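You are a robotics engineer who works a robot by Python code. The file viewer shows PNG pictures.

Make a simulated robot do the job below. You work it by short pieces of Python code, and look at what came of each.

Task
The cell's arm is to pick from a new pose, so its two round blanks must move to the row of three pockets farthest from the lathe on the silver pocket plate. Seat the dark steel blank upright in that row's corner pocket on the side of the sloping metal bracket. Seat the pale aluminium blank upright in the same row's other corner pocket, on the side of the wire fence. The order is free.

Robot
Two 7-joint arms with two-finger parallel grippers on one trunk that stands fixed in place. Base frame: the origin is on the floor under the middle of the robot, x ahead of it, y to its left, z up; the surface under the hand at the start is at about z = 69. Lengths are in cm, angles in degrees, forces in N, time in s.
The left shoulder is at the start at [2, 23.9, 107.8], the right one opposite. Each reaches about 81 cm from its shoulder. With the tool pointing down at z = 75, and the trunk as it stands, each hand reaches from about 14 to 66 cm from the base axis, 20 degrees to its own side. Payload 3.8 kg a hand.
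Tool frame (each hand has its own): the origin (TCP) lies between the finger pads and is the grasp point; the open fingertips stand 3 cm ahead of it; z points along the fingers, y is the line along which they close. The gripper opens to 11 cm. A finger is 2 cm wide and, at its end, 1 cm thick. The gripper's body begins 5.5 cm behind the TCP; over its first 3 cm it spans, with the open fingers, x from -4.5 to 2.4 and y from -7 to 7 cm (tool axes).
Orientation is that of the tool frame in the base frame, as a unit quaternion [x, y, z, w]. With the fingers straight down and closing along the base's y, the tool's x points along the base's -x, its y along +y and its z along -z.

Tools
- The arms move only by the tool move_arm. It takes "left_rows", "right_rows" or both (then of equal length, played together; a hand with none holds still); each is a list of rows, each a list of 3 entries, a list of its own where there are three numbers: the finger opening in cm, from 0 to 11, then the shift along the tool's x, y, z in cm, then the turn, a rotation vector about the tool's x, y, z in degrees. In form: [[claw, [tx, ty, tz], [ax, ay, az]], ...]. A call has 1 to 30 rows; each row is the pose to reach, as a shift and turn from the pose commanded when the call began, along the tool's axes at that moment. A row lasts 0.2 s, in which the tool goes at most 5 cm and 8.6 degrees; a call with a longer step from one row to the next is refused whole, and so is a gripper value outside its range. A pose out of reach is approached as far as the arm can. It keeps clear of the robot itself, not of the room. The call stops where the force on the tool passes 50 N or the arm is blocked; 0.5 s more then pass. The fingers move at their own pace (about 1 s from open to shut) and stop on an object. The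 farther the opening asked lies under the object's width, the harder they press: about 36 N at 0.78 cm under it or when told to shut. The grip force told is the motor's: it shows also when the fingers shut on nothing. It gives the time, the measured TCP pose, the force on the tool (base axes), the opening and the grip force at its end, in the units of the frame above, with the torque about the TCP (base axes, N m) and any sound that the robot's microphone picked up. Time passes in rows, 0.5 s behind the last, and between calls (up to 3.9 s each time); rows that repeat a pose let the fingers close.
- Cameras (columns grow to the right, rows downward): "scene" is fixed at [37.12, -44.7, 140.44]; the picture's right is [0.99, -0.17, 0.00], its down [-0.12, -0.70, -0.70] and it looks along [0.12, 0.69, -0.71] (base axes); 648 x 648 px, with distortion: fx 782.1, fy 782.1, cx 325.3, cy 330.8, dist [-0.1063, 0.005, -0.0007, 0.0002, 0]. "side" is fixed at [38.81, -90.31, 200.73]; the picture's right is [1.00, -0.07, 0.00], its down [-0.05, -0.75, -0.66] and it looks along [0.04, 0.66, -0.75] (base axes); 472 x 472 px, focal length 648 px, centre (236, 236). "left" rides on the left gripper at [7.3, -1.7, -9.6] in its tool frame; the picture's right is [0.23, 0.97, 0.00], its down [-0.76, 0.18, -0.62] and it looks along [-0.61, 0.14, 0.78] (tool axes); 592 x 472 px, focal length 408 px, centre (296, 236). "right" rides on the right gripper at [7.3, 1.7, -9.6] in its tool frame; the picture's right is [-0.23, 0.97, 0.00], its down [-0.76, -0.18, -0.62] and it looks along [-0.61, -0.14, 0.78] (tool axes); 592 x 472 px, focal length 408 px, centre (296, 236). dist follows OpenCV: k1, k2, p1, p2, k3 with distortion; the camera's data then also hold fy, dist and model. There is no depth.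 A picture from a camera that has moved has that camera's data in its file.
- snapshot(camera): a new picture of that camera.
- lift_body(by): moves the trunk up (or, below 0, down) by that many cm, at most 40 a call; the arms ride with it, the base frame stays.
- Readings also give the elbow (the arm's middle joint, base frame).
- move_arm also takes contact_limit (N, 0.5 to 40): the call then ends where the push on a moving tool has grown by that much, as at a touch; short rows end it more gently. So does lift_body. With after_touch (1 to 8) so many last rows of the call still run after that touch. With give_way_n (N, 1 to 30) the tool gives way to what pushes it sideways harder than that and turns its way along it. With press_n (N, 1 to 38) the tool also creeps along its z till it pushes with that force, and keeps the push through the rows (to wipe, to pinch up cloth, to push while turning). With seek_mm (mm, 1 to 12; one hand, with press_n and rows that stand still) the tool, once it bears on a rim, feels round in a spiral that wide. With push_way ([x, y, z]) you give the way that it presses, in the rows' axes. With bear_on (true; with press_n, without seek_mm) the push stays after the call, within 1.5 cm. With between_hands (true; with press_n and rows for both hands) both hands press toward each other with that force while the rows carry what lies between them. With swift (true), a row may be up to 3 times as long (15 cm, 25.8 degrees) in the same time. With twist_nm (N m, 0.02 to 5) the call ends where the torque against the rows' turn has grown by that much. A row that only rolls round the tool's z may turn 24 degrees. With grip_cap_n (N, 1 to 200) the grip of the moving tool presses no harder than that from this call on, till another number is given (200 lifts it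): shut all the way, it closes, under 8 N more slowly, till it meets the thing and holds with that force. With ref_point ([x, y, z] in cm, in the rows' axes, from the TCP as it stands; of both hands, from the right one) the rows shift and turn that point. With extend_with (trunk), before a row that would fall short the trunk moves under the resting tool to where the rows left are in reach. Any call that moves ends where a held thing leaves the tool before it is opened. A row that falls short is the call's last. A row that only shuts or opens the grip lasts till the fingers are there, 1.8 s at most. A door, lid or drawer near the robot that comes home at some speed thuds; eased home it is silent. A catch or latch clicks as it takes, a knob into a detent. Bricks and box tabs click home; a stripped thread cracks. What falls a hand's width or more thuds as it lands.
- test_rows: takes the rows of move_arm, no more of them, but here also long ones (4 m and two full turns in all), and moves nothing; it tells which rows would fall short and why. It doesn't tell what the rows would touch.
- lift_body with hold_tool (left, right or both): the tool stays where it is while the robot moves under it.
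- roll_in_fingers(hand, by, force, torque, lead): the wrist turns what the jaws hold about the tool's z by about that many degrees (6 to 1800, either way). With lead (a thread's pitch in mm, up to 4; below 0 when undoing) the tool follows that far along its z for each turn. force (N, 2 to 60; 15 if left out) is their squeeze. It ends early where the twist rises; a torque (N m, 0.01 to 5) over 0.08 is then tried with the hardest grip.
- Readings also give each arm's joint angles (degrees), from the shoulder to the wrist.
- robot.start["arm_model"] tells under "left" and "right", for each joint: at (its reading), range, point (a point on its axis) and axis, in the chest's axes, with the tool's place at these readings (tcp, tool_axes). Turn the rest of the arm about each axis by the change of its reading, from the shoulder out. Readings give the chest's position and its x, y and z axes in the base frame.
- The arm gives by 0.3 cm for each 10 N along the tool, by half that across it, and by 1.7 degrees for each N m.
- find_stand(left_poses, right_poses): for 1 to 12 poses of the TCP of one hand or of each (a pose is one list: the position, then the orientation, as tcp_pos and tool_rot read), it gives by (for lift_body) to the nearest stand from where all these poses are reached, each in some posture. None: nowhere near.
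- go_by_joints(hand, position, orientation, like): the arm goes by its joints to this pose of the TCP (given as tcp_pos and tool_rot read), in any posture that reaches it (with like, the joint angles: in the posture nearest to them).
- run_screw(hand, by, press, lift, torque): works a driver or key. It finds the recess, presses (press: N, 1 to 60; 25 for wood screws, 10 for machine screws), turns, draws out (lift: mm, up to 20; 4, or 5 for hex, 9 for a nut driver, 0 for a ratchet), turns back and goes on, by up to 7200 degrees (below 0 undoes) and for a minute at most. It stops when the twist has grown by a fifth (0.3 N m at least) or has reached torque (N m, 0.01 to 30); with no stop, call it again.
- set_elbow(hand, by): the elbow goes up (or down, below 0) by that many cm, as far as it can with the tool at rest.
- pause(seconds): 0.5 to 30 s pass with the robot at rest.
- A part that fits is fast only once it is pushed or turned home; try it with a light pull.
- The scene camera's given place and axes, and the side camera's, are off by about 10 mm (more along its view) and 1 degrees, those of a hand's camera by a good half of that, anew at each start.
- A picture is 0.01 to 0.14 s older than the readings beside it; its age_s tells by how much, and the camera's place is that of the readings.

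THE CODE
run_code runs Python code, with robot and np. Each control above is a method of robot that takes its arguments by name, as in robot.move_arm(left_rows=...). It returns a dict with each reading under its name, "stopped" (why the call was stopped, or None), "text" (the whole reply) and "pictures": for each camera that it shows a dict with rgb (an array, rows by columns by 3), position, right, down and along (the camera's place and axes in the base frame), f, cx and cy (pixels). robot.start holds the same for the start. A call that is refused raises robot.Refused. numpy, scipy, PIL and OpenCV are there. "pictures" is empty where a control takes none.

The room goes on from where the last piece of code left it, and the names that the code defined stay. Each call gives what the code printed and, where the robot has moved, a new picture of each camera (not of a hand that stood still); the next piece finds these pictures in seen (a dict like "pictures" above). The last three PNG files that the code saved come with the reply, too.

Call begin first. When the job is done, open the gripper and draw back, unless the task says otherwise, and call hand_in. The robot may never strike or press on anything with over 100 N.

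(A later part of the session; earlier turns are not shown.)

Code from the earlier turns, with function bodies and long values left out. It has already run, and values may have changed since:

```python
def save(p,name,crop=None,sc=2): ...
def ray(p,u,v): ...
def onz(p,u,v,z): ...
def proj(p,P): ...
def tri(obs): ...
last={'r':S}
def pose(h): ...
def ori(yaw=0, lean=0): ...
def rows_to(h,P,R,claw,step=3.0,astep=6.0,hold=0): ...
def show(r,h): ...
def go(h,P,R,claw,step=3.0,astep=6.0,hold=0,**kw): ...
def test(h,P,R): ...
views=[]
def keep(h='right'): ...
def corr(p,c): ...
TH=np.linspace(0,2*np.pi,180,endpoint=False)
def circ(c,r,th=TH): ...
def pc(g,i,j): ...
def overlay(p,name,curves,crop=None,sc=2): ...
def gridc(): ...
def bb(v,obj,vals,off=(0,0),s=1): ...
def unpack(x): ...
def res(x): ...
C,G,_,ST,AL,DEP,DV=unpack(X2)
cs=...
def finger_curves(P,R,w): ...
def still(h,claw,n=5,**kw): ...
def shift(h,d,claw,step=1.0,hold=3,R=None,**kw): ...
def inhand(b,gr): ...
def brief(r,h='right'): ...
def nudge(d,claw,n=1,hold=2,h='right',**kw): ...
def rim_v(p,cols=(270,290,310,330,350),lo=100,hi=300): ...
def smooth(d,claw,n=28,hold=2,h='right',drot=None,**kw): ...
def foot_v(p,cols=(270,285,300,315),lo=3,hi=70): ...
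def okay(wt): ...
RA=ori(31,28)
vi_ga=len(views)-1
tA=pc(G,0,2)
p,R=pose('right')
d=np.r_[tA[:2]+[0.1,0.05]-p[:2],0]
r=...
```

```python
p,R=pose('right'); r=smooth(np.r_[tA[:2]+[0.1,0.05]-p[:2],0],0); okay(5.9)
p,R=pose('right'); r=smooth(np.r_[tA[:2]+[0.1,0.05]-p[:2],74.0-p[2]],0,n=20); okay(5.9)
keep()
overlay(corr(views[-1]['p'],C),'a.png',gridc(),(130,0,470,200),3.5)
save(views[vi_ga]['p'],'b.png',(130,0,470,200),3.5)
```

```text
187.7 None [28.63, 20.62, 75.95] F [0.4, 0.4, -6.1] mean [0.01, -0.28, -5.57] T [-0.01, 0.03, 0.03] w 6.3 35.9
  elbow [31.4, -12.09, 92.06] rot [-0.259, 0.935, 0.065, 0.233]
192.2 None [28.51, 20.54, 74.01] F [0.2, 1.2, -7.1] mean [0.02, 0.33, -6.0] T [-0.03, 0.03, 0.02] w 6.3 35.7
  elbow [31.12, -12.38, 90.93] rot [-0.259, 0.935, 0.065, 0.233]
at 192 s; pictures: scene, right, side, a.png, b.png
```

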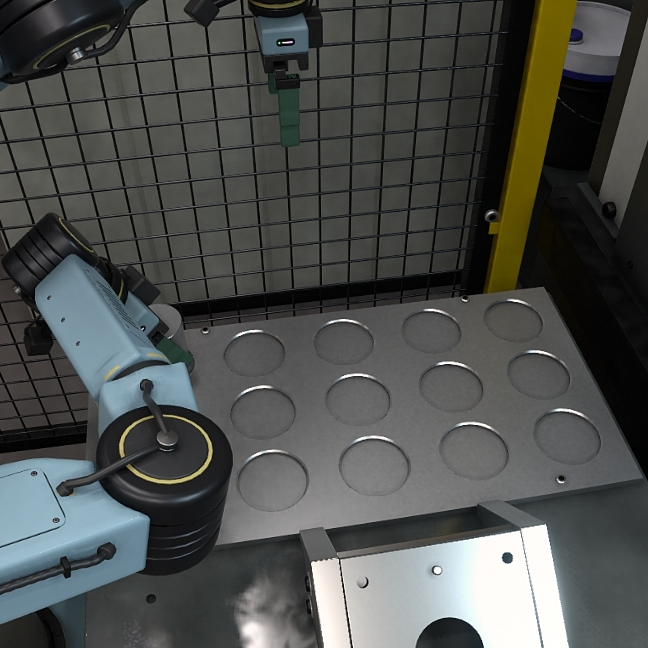

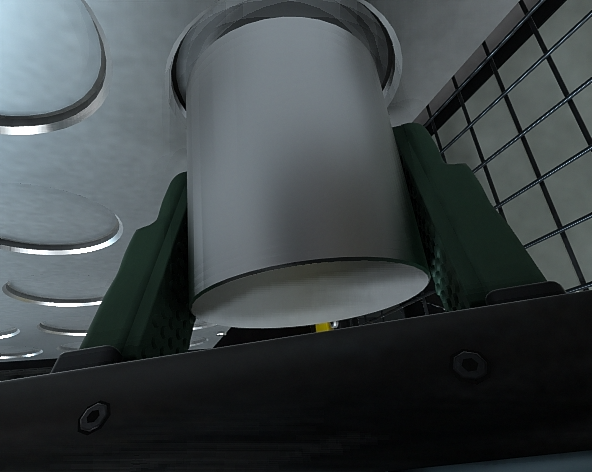

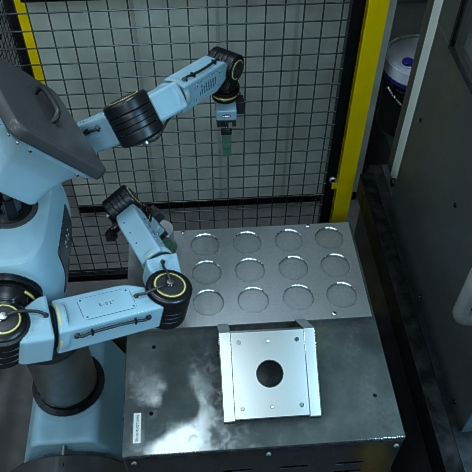

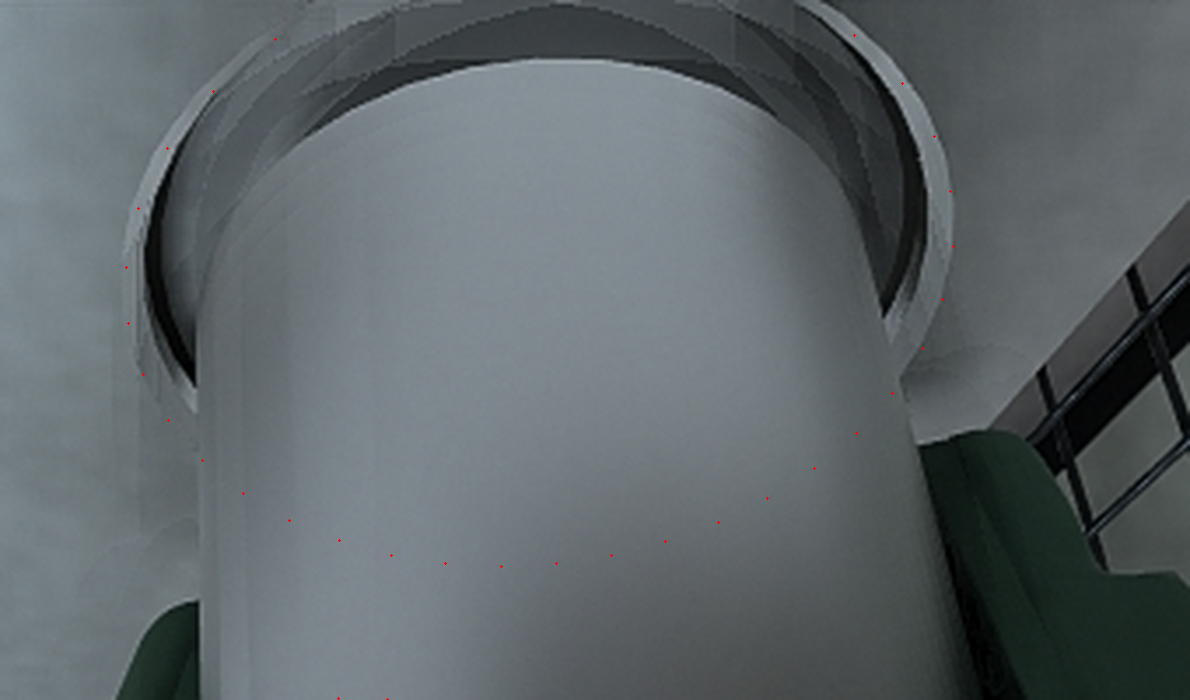

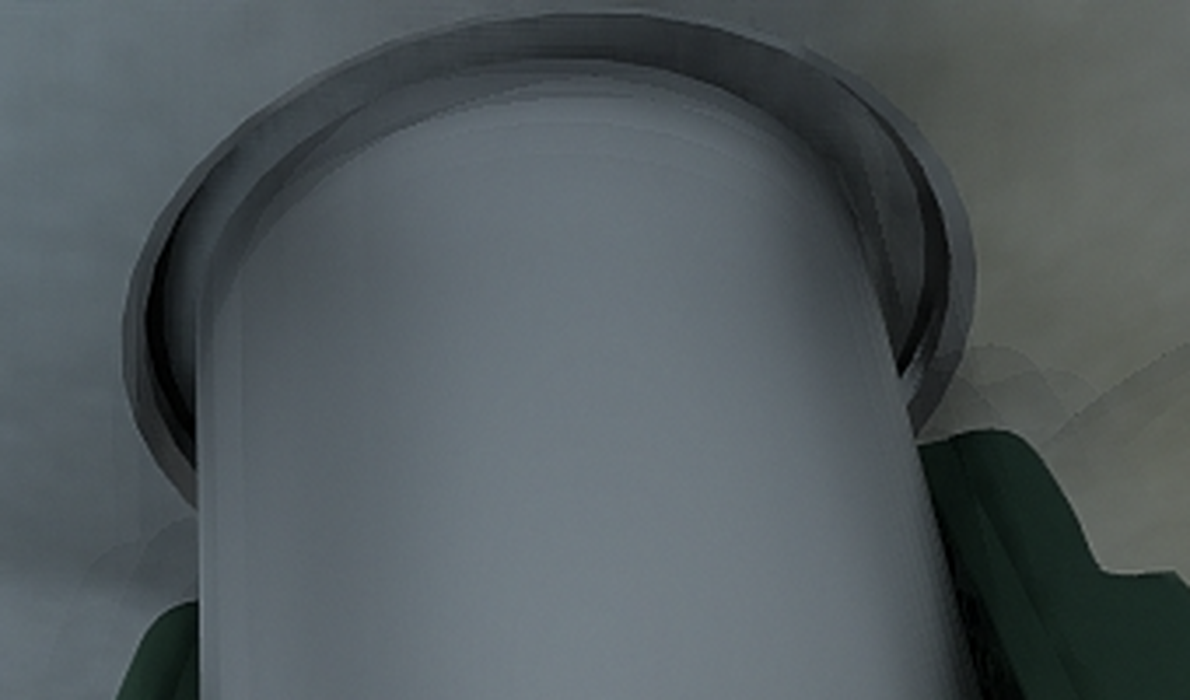

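```python
r=nudge([0.0,-0.03,-0.35],0,n=5)
for i in range(10):
    r=nudge([0,0,-0.12],0,n=3,hold=3)
    if r['right_mean force'][2]>-1.5: break
keep(); save(views[-1]['p'],'a.png',(130,0,470,200),3.5)
```

```text
193.7 None [28.57, 20.46, 73.71] F [0.1, -0.3, -6.3] mean [0.2, -0.3, -5.95] T [0.01, 0.03, 0.03] w 6.3 35.2
195.0 None [28.5, 20.41, 73.57] F [0.1, -0.6, -6.5] mean [-0.1, -0.27, -6.06] T [0.01, 0.01, 0.02] w 6.3 35.4
196.4 None [28.46, 20.48, 73.39] F [0.2, -0.2, -6.5] mean [0.0, 0.02, -5.71] T [0.01, 0.01, 0.01] w 6.3 35.7
197.7 None [28.6, 20.4, 73.37] F [0.1, 0.7, -6.6] mean [0.17, 0.55, -5.82] T [0.01, 0.05, 0.01] w 6.3 36.1
199.0 None [28.48, 20.49, 73.29] F [-0.2, -0.2, -3.9] mean [0.1, 0.6, -3.95] T [-0.03, -0.02, 0.01] w 6.3 35.1
200.3 None [28.48, 20.49, 73.29] F [0.1, -0.3, -0.2] mean [-0.23, 0.0, -0.37] T [-0.03, -0.01, 0.02] w 6.3 35.6
at 200 s; pictures: scene, right, side, a.png
```

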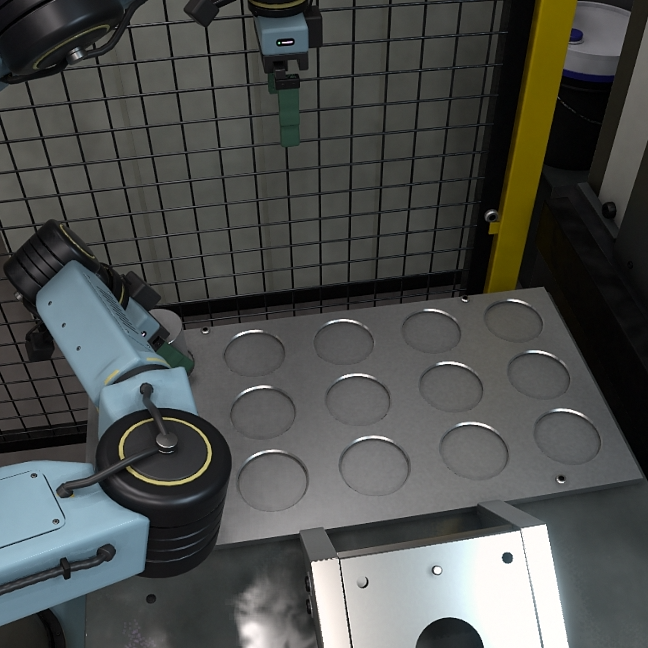

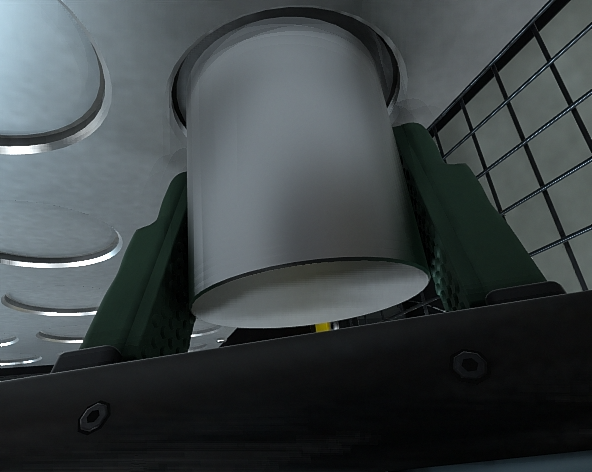

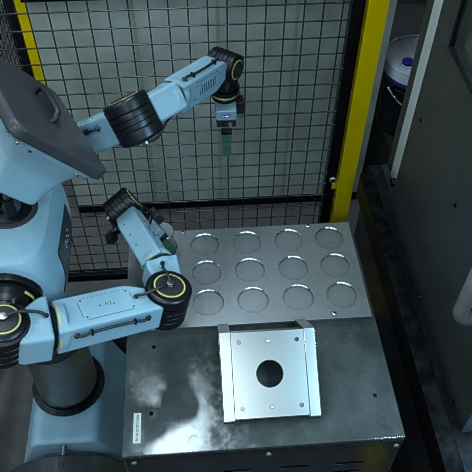

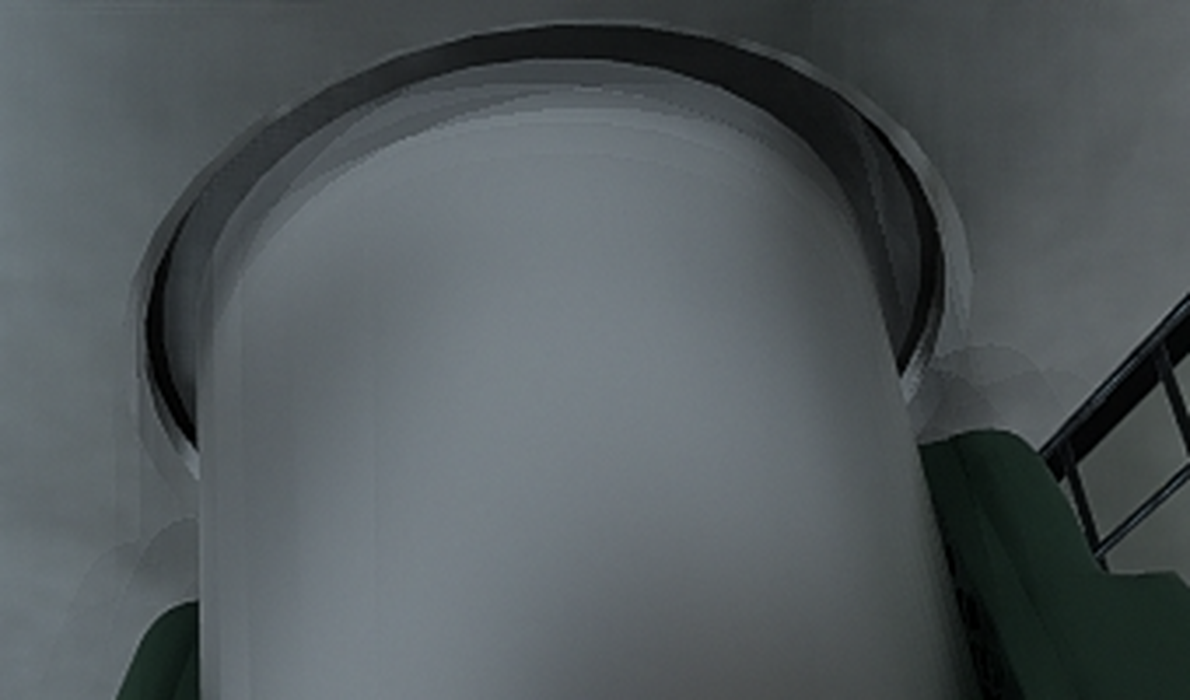

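```python
r=robot.move_arm(right_rows=[[w,[0,0,0],[0,0,0]] for w in (5.8,6.2,6.6,7.2,8,9,9.5,9.5,9.5)]); last['r']=r; brief(r)
r=shift('right',[0,0,8],9.5,step=1.0,contact_limit=5)
r=robot.lift_body(by=9,contact_limit=10); last['r']=r; show(r,'right'); show(r,'left')
test('right',[27,11,90],ori(15,-8))
r=go('right',[27,11,90],ori(15,-8),11,step=2,astep=4,hold=4); keep()
fin=[]
for ij in [(0,0),(0,2)]:
    c=pc(G,*ij); fin+=[(circ([c[0],c[1],75.42],3.175,TH[::4]),(0,255,0)),(circ([c[0],c[1],G[2]-DEP],3.175,TH[::4]),(0,255,255))]
overlay(corr(views[-1]['p'],C),'a.png',gridc()+fin,None,2)
```

```text
203.3 None [28.49, 20.46, 73.34] F [1.5, -0.2, 0.3] mean [-0.02, 0.01, -1.07] T [0.01, 0.0, 0.0] w 9.49 0.1
t 207.3 stop None pos [28.54, 20.5, 81.1] rot [-0.258, 0.935, 0.065, 0.233] F [-0.1, 0.3, 0.5] T [0.0, 0.0, -0.01] w 9.49 gf 0.1 elbow [31.55, -11.7, 95.04] q [80.5, -16.6, -87.7, 101.1, -126.1, 93.9, -96.5] chest [0.02, 0.1, 99.59]
mean [-0.25, 0.0, 0.06]
t 213.6 stop None pos [28.44, 20.41, 89.99] rot [-0.258, 0.935, 0.065, 0.233] F [0.0, 0.0, -0.6] T [0.02, -0.04, 0.01] w 9.49 gf 0.1 elbow [31.76, -11.91, 103.9] q [80.8, -16.6, -87.5, 101.1, -125.8, 94.1, -96.5] chest [0.04, -0.07, 108.35]
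t 213.6 stop None pos [46.15, 35.77, 104.03] rot [0.0, 1.0, -0.001, 0.0] F [0.5, -0.1, 0.4] T [-0.01, 0.01, -0.02] w 10.98 gf 0.0 elbow [26.51, 13.4, 126.59] q [129.3, -23.4, 120.7, 90.1, -126.2, -79.6, -53.4] chest [0.04, -0.07, 108.35]
right [27, 11, 90] every row is in reach
t 216.5 stop None pos [27.1, 11.1, 90.13] rot [-0.132, 0.989, -0.01, -0.069] F [0.1, 0.1, 0.3] T [0.0, -0.01, -0.01] w 10.99 gf 0.0 elbow [33.57, -17.64, 105.13] q [82.5, -6.1, -83.5, 97.9, -88.3, 98.5, -91.0] chest [0.18, 0.02, 108.77]
at 217 s; pictures: scene, right, left, side, a.png
```

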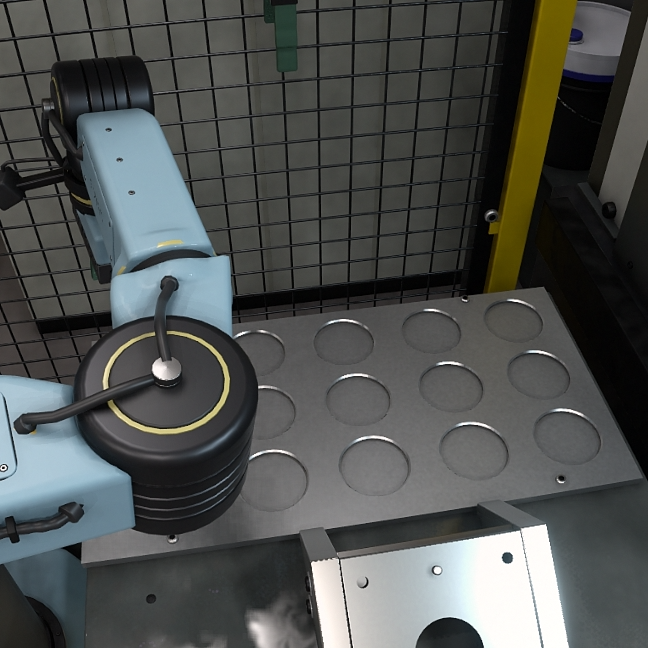

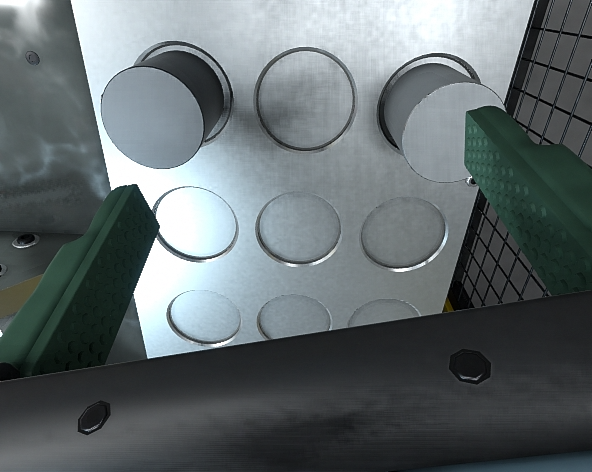

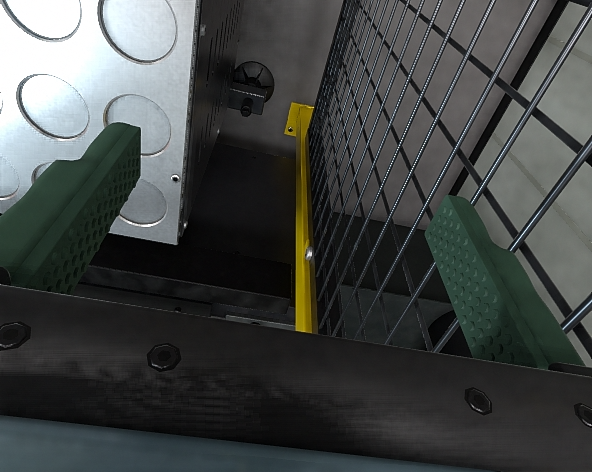

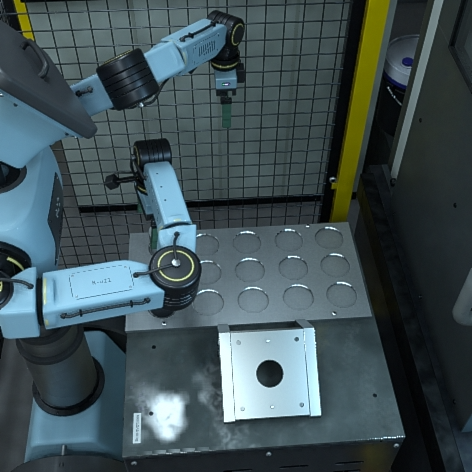

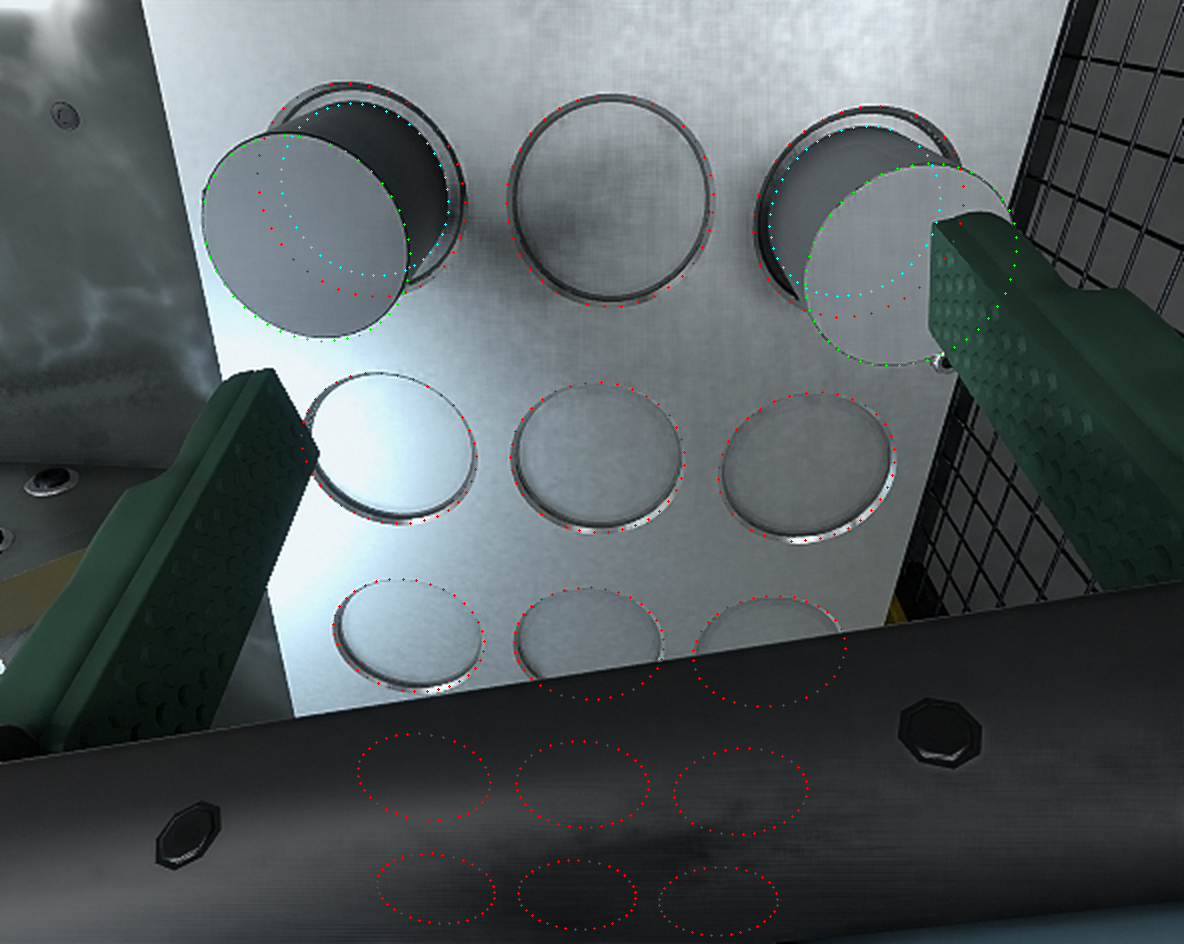

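```python
test('right',[48,-12,95],ori(0,0))
r=go('right',[48,-12,95],ori(0,0),11,step=2.5,hold=3)
s=robot.snapshot(camera='scene'); save(s['pictures']['scene'],'a.png',(60,280,330,580),3.5)
s=robot.snapshot(camera='side'); save(s['pictures']['side'],'b.png',(110,200,390,350),4)
```

```text
right [48, -12, 95] every row is in reach
t 219.8 stop None pos [47.98, -12.09, 95.05] rot [-0.001, 1.0, -0.002, 0.0] F [0.7, -0.7, 0.0] T [-0.01, 0.02, -0.02] w 10.99 gf 0.0 elbow [31.63, -36.73, 109.25] q [91.0, 28.4, -81.5, 90.7, -89.1, 99.1, -117.7] chest [0.16, -0.08, 108.48]
at 220 s; pictures: scene, right, side, a.png, b.png
```

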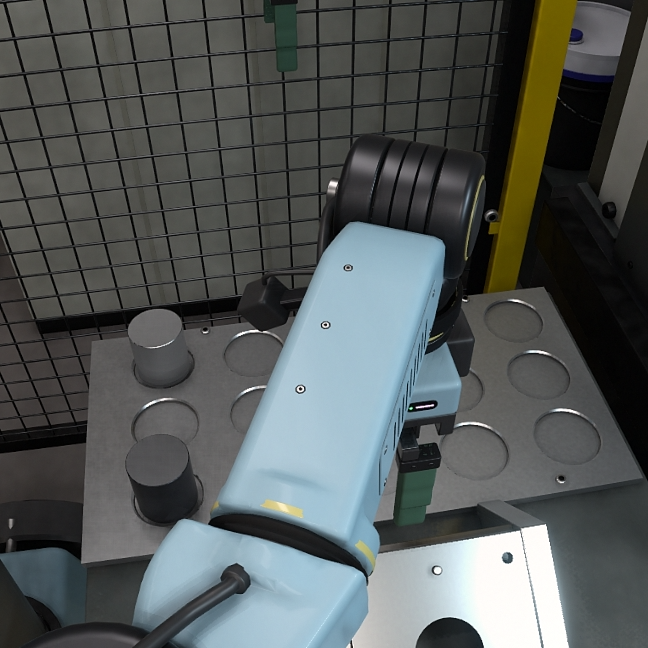

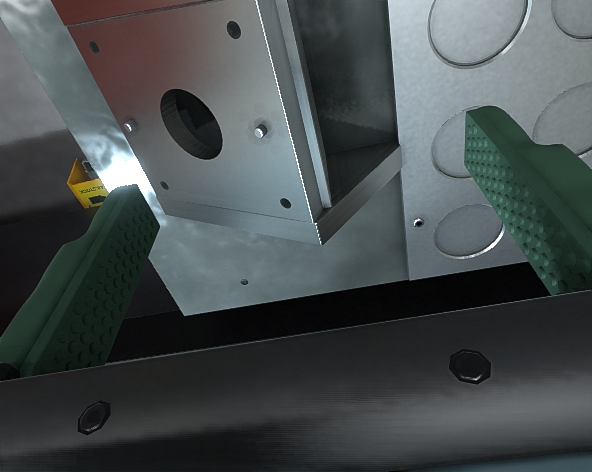

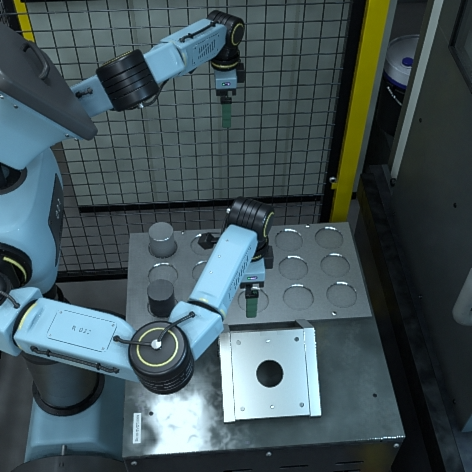

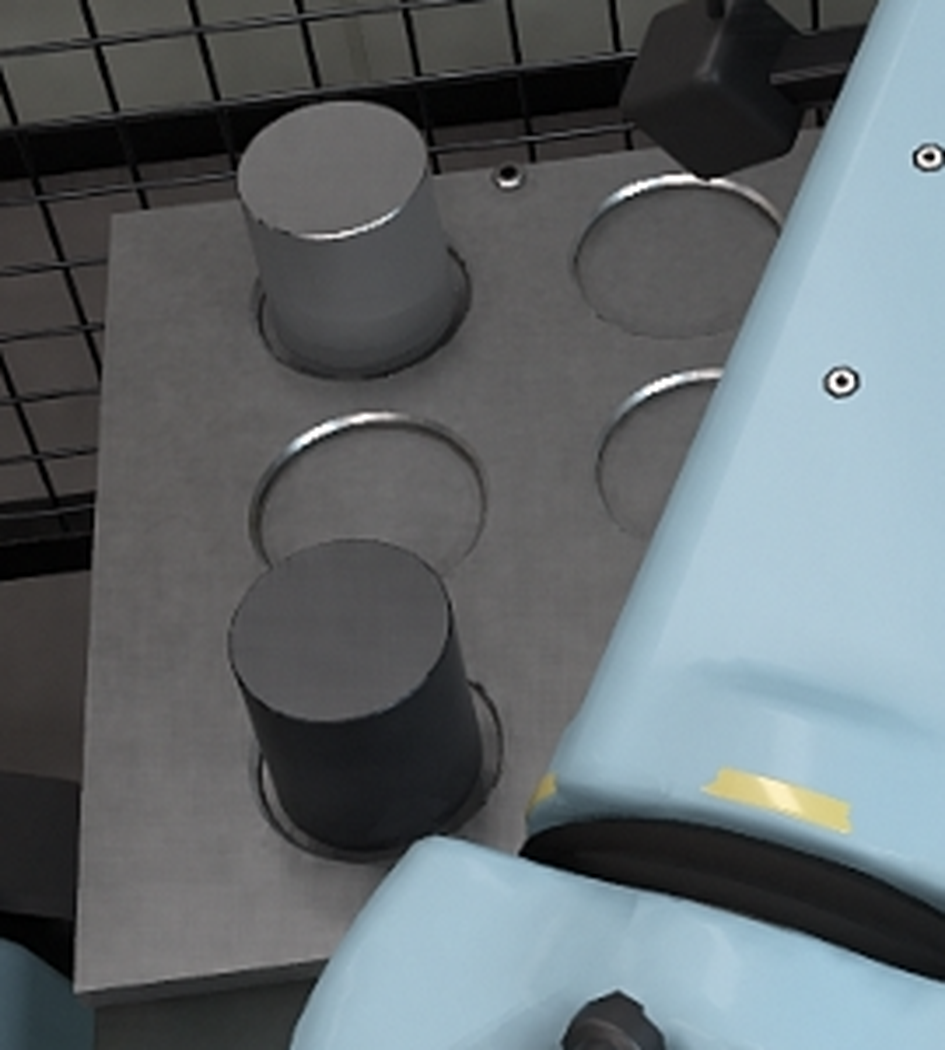

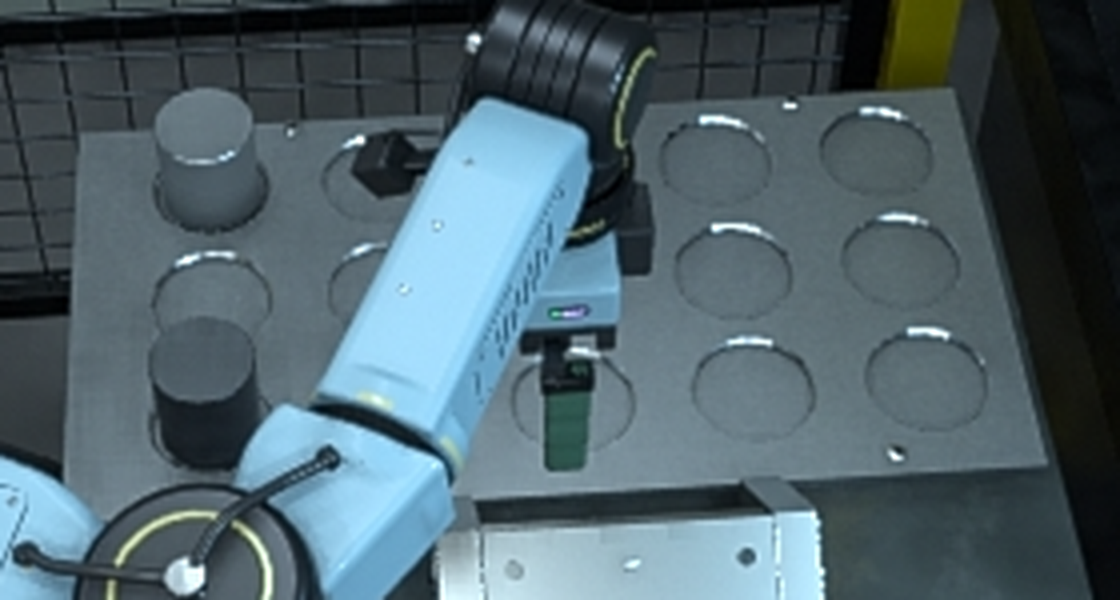

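Request:
hand_in()

```text
Handed in.
```

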